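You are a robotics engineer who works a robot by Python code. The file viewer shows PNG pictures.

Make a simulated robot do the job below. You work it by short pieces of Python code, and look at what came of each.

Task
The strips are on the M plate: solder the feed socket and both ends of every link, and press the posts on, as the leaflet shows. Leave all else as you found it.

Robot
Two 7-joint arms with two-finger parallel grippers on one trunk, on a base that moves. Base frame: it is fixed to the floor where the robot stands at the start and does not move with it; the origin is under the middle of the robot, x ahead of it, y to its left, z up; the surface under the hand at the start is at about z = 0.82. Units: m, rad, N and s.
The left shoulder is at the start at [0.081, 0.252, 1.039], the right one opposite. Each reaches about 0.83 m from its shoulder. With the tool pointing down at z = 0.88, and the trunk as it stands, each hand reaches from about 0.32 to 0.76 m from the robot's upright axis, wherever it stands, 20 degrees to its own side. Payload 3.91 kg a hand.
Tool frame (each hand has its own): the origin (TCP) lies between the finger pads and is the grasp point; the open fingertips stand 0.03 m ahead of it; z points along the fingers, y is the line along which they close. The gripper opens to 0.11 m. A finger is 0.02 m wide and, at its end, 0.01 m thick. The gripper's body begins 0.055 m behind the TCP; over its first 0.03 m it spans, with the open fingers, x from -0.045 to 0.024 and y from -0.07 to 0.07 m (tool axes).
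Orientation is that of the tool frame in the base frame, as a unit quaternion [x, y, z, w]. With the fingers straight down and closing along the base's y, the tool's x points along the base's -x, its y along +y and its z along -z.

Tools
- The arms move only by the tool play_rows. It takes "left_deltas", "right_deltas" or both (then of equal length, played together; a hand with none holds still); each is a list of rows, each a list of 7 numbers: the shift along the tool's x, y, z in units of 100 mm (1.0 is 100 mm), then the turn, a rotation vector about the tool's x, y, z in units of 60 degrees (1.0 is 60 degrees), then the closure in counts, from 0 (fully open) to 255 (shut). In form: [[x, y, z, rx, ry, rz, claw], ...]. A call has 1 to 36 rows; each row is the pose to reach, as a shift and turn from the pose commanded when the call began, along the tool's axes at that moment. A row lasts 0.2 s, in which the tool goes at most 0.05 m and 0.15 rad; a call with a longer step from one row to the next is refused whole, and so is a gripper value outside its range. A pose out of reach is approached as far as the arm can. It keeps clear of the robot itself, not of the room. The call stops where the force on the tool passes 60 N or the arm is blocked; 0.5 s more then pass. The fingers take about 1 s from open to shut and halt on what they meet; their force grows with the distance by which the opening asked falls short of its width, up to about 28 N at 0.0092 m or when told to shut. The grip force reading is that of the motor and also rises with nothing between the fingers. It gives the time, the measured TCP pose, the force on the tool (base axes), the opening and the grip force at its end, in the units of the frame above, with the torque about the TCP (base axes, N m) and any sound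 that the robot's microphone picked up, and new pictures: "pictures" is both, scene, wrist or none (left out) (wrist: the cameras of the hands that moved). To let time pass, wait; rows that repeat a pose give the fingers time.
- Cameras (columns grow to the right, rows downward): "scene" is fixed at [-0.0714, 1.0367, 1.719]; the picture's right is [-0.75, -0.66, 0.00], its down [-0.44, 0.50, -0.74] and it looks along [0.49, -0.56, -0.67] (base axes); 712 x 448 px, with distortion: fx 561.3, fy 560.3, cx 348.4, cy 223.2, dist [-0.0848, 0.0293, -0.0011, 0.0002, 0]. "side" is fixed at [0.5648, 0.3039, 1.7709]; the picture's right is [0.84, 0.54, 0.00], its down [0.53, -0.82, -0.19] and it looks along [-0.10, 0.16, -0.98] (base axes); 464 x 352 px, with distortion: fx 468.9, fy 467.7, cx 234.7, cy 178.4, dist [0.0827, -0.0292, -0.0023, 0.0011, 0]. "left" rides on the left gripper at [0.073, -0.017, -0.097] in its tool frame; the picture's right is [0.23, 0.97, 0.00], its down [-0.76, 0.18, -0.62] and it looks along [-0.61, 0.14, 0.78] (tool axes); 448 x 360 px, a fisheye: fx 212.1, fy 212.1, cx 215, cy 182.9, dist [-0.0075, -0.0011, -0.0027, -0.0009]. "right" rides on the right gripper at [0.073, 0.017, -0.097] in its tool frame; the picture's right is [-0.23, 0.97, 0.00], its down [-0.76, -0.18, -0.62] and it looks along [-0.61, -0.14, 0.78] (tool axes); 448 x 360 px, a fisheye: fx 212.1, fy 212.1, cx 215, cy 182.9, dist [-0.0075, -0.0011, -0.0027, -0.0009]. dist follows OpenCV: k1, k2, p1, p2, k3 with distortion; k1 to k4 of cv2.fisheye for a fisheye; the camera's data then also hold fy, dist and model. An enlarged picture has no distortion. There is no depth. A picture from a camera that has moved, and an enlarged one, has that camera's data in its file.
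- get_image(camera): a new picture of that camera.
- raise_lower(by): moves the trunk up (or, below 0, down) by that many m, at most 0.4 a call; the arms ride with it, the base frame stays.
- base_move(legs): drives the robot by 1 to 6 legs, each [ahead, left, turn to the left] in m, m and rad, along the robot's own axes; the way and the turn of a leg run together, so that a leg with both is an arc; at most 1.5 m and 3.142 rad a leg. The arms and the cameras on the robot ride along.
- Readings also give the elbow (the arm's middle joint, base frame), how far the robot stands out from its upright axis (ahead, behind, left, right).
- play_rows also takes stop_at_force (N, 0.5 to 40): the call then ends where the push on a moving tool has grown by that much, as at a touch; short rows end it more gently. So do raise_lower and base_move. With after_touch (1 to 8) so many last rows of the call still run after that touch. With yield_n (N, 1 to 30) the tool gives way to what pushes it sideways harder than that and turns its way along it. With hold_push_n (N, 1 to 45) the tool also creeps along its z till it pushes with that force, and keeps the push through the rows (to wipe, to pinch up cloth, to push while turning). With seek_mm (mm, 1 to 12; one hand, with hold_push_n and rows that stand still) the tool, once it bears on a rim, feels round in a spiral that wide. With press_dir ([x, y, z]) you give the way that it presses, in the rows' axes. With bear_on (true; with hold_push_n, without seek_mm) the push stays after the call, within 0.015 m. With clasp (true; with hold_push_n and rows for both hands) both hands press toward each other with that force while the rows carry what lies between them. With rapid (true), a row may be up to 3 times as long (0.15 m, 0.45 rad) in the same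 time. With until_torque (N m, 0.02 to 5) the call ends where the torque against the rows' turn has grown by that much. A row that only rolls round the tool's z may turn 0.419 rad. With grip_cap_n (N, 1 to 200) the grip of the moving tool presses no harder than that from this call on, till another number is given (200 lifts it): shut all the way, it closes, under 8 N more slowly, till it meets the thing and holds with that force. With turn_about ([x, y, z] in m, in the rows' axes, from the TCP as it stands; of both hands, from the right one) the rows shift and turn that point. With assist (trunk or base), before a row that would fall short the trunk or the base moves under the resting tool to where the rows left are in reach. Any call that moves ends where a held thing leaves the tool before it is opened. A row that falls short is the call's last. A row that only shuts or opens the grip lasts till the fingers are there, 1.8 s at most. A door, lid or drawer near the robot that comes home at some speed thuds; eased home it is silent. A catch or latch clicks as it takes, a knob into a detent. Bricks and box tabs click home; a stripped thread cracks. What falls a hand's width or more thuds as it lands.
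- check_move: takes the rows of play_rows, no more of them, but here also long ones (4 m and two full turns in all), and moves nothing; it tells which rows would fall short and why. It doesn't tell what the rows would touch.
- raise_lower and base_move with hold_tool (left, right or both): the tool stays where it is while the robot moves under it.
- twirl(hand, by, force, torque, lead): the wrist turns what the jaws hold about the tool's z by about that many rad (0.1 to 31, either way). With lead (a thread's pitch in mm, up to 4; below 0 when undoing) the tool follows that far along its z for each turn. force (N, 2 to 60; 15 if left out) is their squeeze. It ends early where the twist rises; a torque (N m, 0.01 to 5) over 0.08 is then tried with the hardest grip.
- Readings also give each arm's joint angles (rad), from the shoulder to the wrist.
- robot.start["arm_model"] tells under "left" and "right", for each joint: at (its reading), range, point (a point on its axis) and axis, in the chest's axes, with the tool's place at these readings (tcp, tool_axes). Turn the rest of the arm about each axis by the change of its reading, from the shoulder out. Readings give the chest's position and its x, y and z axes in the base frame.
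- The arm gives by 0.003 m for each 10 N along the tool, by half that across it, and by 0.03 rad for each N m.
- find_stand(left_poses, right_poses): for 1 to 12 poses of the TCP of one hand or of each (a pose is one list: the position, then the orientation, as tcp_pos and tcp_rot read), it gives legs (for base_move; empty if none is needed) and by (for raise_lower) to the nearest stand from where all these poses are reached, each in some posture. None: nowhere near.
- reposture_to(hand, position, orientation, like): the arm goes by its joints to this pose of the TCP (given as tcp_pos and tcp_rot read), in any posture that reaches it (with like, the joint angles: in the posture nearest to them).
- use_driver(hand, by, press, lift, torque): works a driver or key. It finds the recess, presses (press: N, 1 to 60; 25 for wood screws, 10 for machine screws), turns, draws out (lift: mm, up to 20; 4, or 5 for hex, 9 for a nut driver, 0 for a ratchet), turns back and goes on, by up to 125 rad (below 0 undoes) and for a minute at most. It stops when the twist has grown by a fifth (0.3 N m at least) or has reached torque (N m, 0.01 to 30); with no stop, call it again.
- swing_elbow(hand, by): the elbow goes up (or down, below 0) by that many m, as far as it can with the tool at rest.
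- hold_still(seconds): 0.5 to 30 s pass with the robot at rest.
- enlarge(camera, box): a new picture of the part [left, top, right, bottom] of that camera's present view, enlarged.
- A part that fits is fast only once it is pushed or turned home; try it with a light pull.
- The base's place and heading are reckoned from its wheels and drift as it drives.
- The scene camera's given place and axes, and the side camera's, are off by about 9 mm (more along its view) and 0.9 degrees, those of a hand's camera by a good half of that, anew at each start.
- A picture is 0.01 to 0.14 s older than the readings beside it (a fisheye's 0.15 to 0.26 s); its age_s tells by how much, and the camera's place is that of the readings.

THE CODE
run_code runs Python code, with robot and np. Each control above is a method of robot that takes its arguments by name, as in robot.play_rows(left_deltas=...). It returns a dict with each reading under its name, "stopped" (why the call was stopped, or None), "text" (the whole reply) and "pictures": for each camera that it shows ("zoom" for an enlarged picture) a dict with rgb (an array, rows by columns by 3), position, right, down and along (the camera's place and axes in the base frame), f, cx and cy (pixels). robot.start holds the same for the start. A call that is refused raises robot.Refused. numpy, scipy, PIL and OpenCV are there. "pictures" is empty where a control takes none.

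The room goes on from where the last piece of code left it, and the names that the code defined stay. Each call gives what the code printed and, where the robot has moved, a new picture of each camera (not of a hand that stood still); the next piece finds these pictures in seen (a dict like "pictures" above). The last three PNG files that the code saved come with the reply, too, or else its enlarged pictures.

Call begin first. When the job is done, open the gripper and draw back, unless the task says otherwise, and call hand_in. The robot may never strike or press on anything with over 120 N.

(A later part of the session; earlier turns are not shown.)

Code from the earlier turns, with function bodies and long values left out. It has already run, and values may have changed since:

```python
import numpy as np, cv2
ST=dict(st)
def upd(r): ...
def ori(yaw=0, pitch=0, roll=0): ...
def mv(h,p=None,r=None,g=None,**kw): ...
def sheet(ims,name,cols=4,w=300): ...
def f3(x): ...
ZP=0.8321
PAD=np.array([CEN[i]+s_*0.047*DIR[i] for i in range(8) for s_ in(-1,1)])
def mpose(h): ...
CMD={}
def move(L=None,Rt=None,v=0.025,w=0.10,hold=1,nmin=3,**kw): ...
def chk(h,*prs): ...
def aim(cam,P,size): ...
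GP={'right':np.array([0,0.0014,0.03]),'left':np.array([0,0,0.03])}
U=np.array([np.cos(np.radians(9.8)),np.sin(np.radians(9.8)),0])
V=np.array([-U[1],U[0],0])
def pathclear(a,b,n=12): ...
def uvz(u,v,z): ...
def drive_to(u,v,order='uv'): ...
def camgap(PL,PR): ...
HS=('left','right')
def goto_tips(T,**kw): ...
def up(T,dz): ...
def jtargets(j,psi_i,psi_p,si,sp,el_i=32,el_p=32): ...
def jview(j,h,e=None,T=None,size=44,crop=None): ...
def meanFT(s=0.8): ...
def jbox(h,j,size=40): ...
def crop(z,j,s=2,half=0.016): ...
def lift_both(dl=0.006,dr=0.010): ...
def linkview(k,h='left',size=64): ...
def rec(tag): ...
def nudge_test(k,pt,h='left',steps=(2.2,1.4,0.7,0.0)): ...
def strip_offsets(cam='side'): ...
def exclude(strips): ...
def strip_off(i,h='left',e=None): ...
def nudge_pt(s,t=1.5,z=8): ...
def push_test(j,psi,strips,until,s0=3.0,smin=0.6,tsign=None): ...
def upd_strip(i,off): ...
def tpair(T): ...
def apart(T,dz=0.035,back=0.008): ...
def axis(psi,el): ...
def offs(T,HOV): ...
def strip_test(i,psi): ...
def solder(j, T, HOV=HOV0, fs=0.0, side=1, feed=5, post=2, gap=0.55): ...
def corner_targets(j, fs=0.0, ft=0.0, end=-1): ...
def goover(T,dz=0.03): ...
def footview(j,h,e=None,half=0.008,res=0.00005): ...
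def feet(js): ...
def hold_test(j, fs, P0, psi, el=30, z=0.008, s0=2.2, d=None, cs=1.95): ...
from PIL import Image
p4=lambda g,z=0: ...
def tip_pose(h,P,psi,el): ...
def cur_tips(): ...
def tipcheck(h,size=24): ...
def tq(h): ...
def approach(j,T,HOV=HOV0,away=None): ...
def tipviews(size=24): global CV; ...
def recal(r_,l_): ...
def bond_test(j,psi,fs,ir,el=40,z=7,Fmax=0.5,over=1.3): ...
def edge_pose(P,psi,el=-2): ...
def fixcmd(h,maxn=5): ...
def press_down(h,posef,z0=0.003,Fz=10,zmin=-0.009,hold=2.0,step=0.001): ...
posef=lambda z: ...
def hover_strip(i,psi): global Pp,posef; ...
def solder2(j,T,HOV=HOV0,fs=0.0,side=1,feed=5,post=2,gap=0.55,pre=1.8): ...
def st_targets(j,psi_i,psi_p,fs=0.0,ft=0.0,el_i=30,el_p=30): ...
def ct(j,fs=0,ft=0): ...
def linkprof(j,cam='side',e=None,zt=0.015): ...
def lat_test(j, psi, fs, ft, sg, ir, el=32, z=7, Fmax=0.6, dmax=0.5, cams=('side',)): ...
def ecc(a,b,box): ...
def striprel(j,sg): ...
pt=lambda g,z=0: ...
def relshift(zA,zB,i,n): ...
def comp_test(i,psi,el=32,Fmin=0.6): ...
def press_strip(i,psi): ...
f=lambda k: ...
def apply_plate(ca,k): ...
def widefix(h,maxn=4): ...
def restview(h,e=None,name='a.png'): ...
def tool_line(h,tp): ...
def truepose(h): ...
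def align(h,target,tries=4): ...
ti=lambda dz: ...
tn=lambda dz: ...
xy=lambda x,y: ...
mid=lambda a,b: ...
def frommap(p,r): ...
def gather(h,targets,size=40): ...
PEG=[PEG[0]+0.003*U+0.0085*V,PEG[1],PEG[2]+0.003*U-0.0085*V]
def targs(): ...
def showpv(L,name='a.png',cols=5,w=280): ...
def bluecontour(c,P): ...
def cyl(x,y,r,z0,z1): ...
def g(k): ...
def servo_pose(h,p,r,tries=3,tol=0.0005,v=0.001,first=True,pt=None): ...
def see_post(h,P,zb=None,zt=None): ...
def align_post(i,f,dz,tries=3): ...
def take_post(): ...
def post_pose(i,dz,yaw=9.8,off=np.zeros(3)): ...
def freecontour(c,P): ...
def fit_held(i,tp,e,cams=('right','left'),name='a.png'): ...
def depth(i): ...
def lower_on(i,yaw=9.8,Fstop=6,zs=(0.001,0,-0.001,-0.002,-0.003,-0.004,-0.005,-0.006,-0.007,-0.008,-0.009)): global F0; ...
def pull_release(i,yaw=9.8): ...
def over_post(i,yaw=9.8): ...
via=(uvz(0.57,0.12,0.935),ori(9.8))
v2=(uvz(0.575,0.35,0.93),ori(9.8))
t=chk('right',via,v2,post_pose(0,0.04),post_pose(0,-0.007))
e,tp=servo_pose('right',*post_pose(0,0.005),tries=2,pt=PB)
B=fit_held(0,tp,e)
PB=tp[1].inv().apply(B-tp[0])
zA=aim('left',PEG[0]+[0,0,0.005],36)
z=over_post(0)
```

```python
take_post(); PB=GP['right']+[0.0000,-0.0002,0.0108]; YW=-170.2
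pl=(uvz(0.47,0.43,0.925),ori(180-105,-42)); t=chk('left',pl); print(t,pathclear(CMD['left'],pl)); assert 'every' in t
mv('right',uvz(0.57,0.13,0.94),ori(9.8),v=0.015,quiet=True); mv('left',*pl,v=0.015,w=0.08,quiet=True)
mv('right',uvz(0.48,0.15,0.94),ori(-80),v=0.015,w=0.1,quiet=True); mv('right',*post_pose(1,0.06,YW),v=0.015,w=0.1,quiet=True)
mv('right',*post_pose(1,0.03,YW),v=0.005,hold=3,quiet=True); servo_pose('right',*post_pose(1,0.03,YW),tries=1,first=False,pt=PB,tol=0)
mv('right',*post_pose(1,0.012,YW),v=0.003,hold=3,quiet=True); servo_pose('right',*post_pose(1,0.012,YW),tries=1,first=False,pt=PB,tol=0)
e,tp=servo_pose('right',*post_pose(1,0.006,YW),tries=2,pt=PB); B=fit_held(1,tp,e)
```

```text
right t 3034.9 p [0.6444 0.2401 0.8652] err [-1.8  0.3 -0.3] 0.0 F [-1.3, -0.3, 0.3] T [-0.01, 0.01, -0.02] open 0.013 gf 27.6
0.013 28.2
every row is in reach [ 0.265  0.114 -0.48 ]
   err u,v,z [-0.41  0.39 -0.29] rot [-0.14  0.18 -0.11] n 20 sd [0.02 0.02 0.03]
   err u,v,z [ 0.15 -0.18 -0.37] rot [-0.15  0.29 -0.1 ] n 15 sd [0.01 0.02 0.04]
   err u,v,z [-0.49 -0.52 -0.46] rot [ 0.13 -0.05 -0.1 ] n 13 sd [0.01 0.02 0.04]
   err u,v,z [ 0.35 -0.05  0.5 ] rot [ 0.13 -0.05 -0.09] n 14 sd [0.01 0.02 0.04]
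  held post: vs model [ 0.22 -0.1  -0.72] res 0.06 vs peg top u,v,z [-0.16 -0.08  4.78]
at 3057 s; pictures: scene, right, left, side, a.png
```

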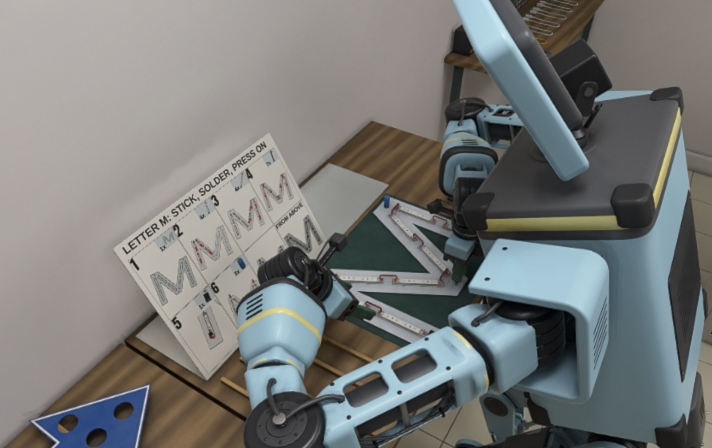

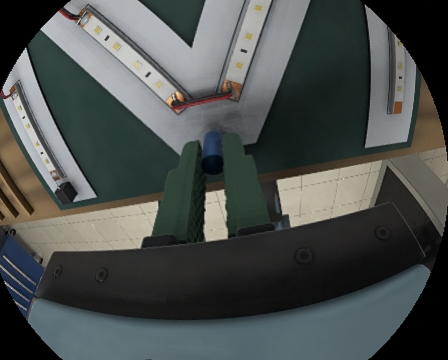

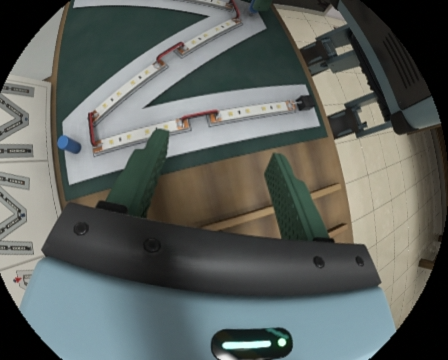

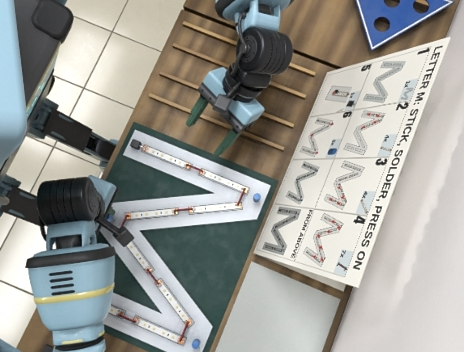

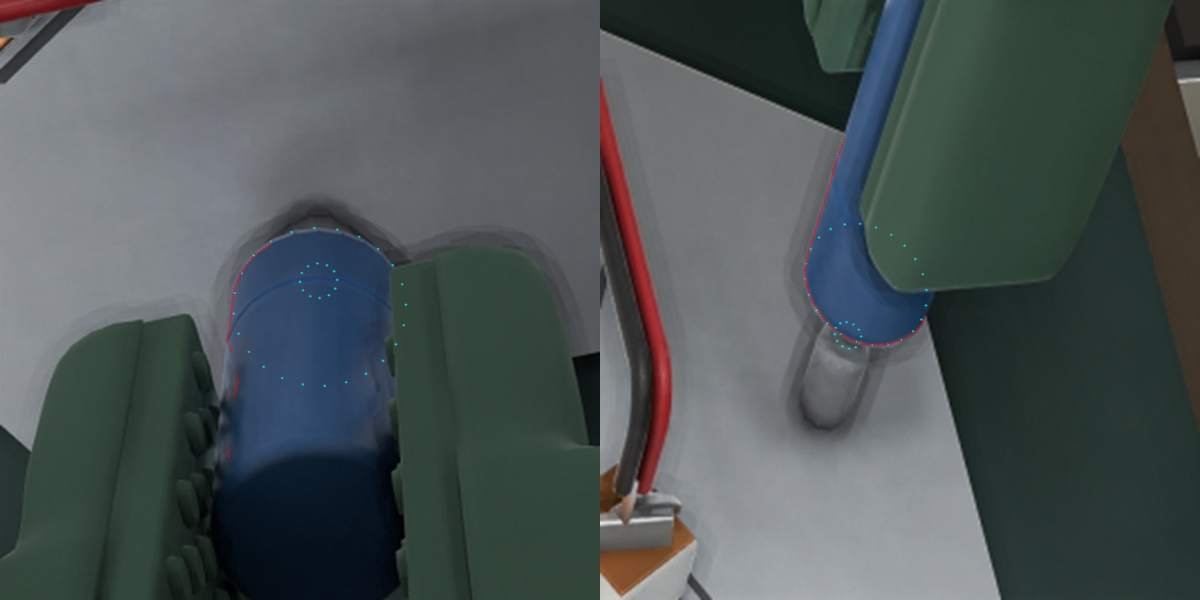

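```python
PB=tp[1].inv().apply(B-tp[0]); print(PB)
dz=lower_on(1,YW); sheet([aim('right',PEG[1],70)['rgb'],aim('left',PEG[1],36)['rgb']],'a.png',2,448)
```

```text
[0.0013 0.0002 0.0422]
   err u,v,z [0.13 0.09 0.43] rot [ 0.13 -0.04 -0.09] n 17 sd [0.01 0.02 0.04]
  cmd 1.0 at [-0.13 -0.01  0.55] F [-0.8  0.4 -0.2]
  cmd 0.0 at [-0.13 -0.04 -0.46] F [-0.5  0.   0.2]
  cmd -1.0 at [-0.59 -0.4  -1.13] F [0.6 0.2 0.5]
  cmd -2.0 at [-0.4  -0.33 -2.19] F [ 0.3  0.4 -0.2]
  cmd -3.0 at [-0.36 -0.3  -3.24] F [ 0.6  0.5 -0.1]
  cmd -4.0 at [-0.35 -0.28 -4.28] F [ 0.7  1.  -0.1]
  cmd -5.0 at [-0.29 -0.32 -5.36] F [-0.6 -0.8 -0.1]
  cmd -6.0 at [-0.32 -0.27 -6.38] F [ 0.1 -0.2  0.7]
>> heard: snap
  cmd -7.0 at [ 0.06 -0.12 -7.03] F [1.5 0.6 2. ]
  cmd -8.0 at [ 0.06 -0.1  -7.02] F [0.6 0.8 2.7]
  cmd -9.0 at [ 0.06 -0.08 -7.03] F [ 0.5 -0.7  5.3]
at 3072 s; pictures: scene, right, side, a.png
```

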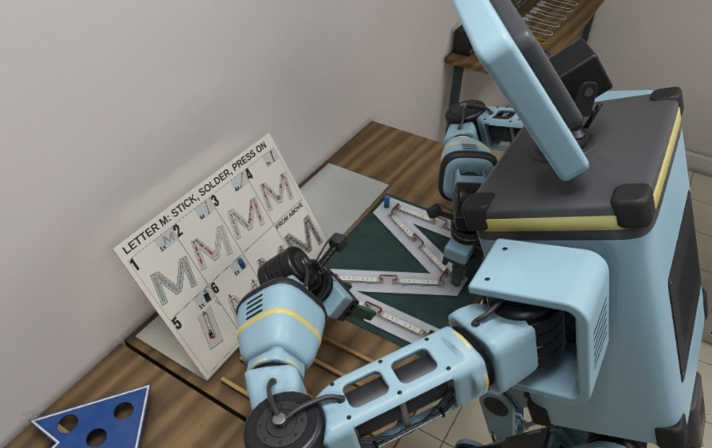

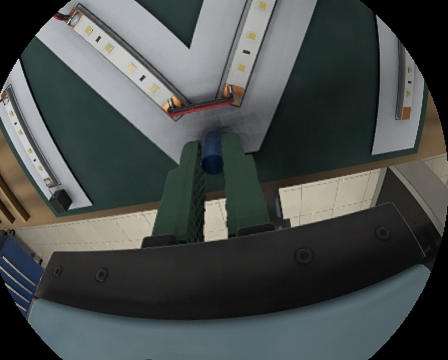

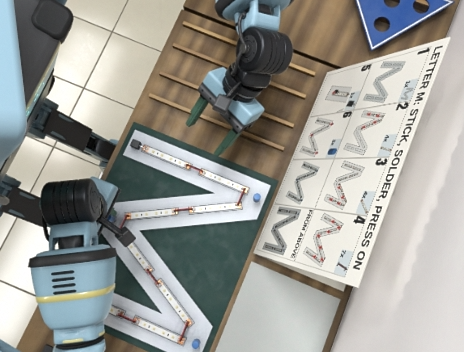

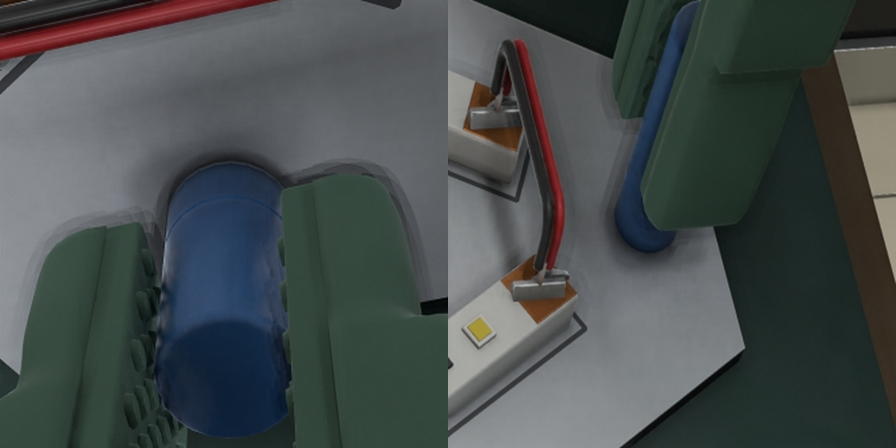

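```python
pull_release(1,YW)
mv('right',uvz(0.42,0.10,0.97),ori(-150),v=0.015,w=0.08,quiet=True); mv('right',uvz(0.46,-0.10,0.98),ori(-110,-20),v=0.02,w=0.08,quiet=True)
mv('left',uvz(0.48,0.52,0.96),ori(180-80,-30),v=0.015,w=0.08,hold=3,quiet=True)
for i in range(8): print(i,strip_off(i,'side'))
z=aim('side',uvz(0.47,0.2,ZP),230); Image.fromarray(z['rgb']).resize((928,708),Image.LANCZOS).save('a.png')
ims=[]
for j in range(15):
    c=aim('side',PAD[j],20); im=crop(c,j,half=0.011).copy(); cv2.putText(im,str(j),(5,25),0,0.9,(0,0,255),2); ims.append(im)
sheet(ims,'b.png',5,280)
```

```text
cmd -8.0 at [ 0.07 -0.09 -7.02] F [0.2 0.2 3.1]
  cmd -7.0 at [ 0.07 -0.09 -7.02] F [0.3 0.1 2.8]
  cmd -6.5 at [ 0.08 -0.1  -7.03] F [-0.1  0.6 -0.1]
  cmd -6.0 at [ 0.08 -0.09 -7.02] F [-0.3  0.4 -2.3]
  cmd -7.0 F [0.  0.6 0.6]
  cmd -8.0 F [-0.3 -0.5  2.9]
  cmd -9.0 F [-0.5 -0.4  5.5]
  cmd -8.0 F [2.3 0.5 3. ]
0 [array([-0.  , -0.05]), array([-0.03, -0.02])]
1 [array([-0.04,  0.07]), array([-0.01,  0.13])]
2 [array([-0.12, -0.03]), array([-0.07, -0.02])]
3 [array([0.05, 0.07]), array([0.03, 0.32])]
4 [array([ 0.06, -0.34]), array([ 0.03, -0.37])]
5 [array([-0.28, -0.44]), array([-0.26, -0.51])]
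6 [array([-0.16, -0.08]), array([-0.15, -0.03])]
7 [array([-0.13,  0.06]), array([-0.17,  0.04])]
at 3098 s; pictures: scene, right, left, side, a.png, b.png
```

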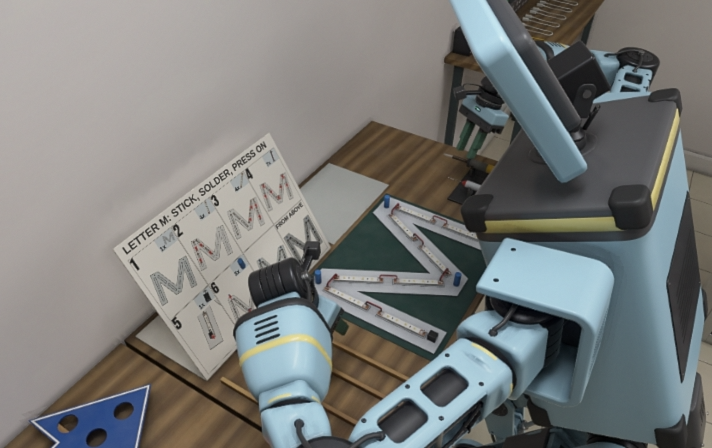

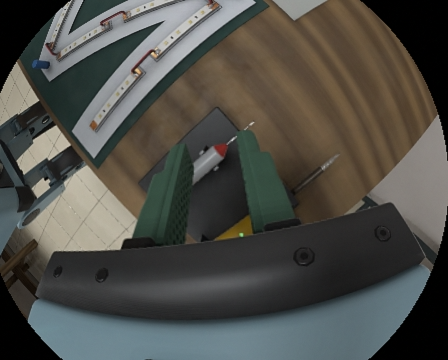

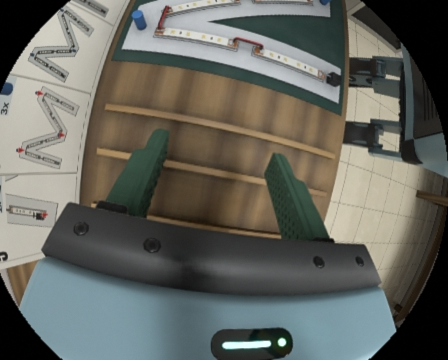

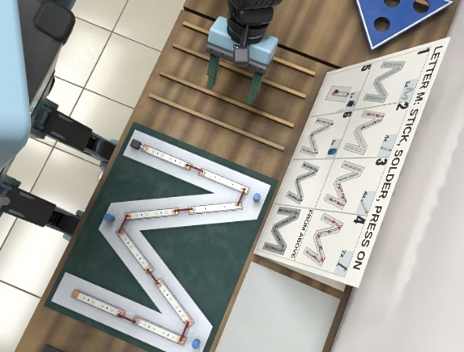

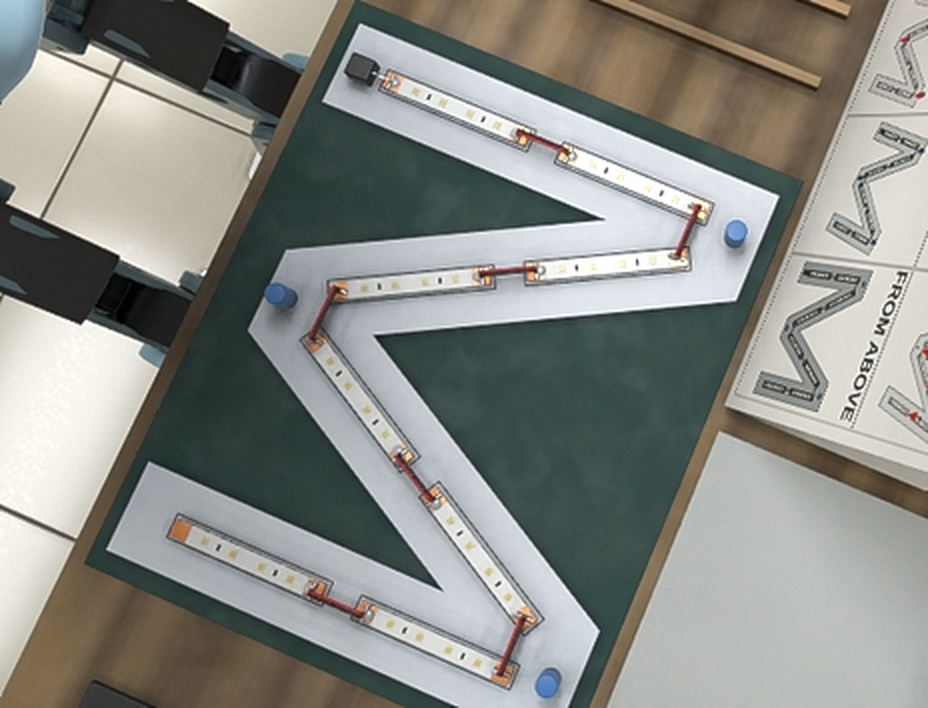

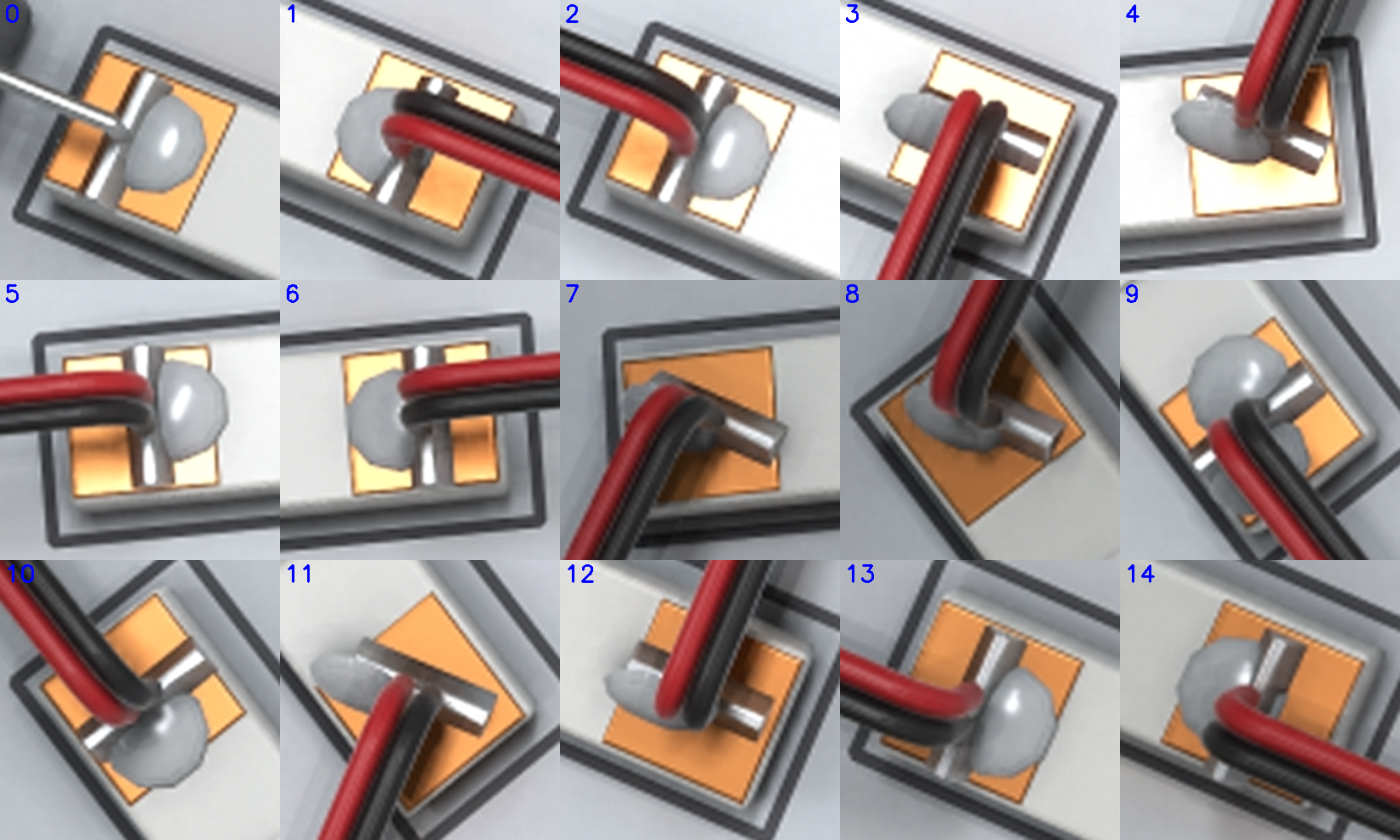

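```python
move(L=(uvz(0.50,0.52,1.0),None,0),Rt=(uvz(0.48,-0.08,1.02),None,0),v=0.01,nmin=6,hold=3,quiet=True)
drive_to(-0.14,0.25); upd(robot.hold_still(seconds=3)); print(ST['left_opening'],ST['right_opening'],{h:np.round([mpose(h)[0]@U,mpose(h)[0]@V,mpose(h)[0][2]],3) for h in HS})
a0=robot.start['pictures']['scene']['rgb']; a1=robot.get_image(camera='scene')['pictures']['scene']['rgb']
b0=robot.start['pictures']['side']['rgb']; b1=robot.get_image(camera='side')['pictures']['side']['rgb']
Image.fromarray(np.hstack([a0,a1])).save('a.png'); Image.fromarray(np.hstack([b0,b1])).resize((1392,528),Image.LANCZOS).save('b.png')
sheet([aim('scene',uvz(0.43,-0.145,0.86),70)['rgb'],aim('scene',uvz(0.47,0.2,0.84),170)['rgb']],'c.png',2,700)
print([strip_off(i,'side') for i in range(8)])
```

```text
None [-0.1773, 0.2261, 0.16]
base u,v (np.float64(-0.13622845263968283), np.float64(0.2529788700492547), np.float64(9.167324722093172))
0.1098 0.1097 {'left': array([0.266, 0.52 , 1.   ]), 'right': array([ 0.247, -0.082,  1.021])}
[[array([-0.  , -0.06]), array([-0.03, -0.01])], [array([-0.04,  0.07]), array([-0.  ,  0.13])], [array([-0.12, -0.04]), array([-0.07, -0.03])], [array([0.04, 0.07]), array([0.02, 0.32])], [array([ 0.07, -0.34]), array([ 0.04, -0.38])], [array([-0.28, -0.44]), array([-0.27, -0.51])], [array([-0.16, -0.08]), array([-0.15, -0.04])], [array([-0.13,  0.06]), array([-0.17,  0.05])]]
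at 3106 s; pictures: scene, right, left, side, a.png, b.png, c.png
```

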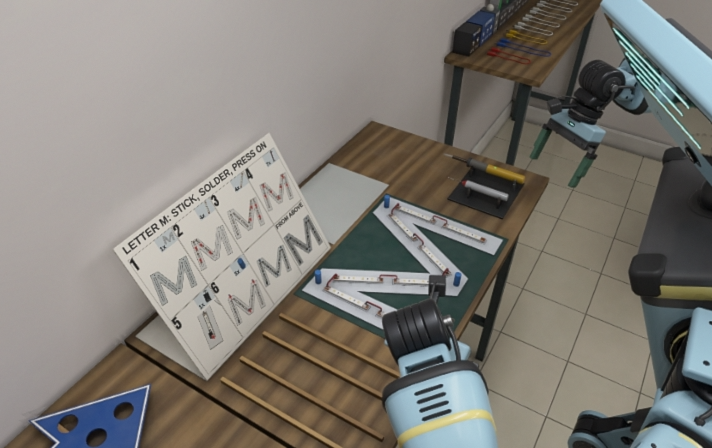

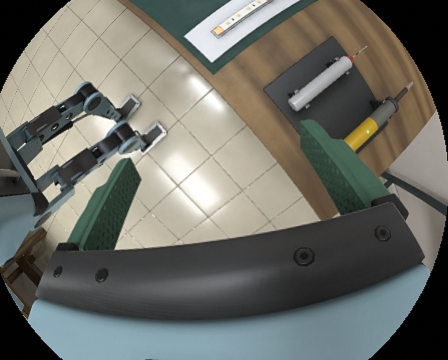

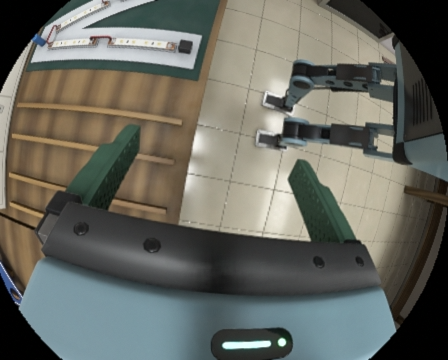

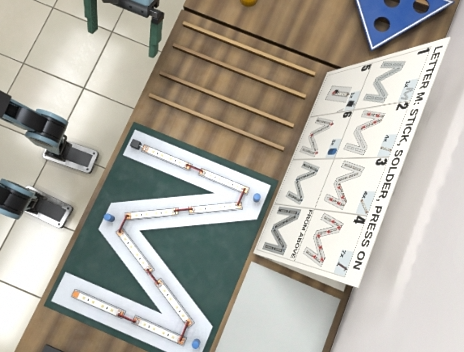

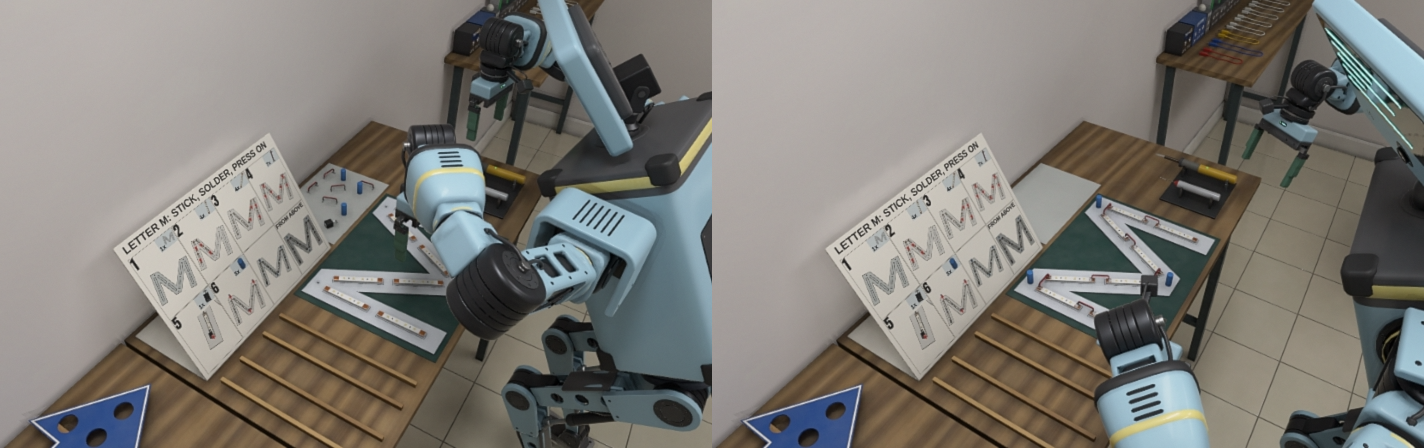

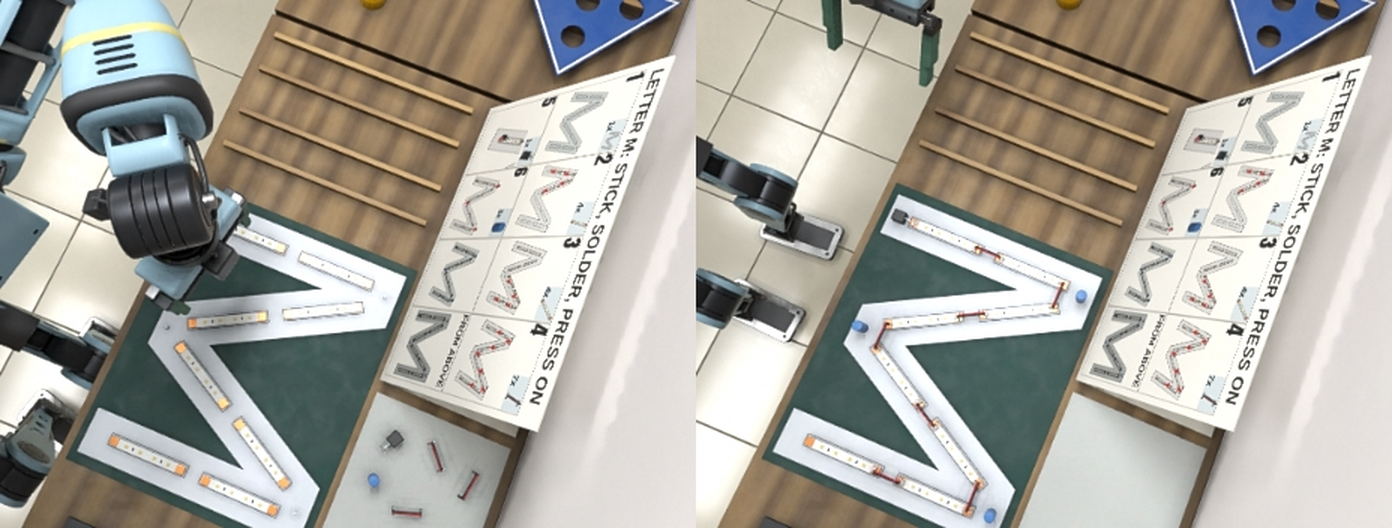

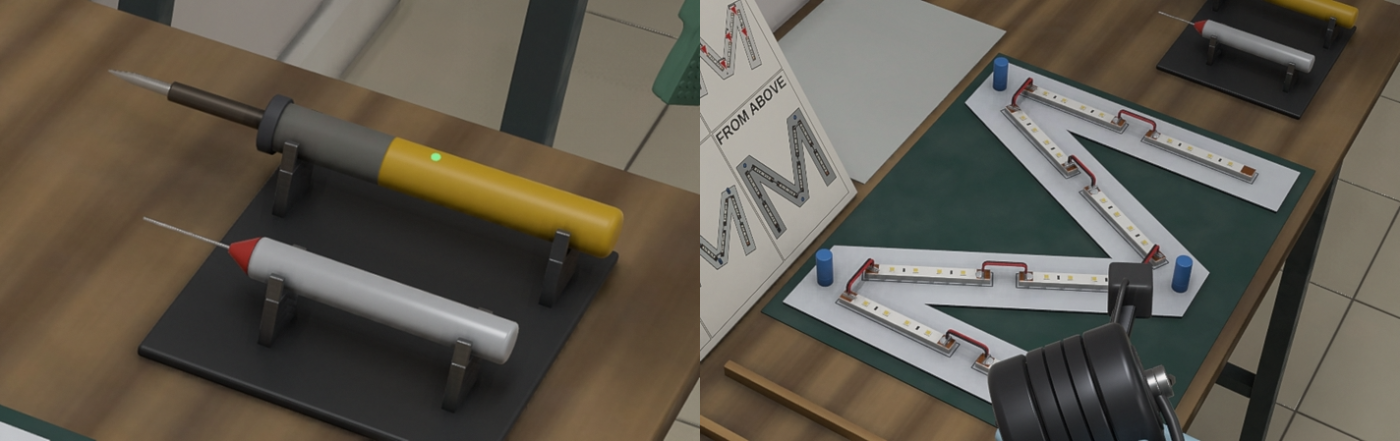

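Request:
hand_in()

```text
Handed in.
```

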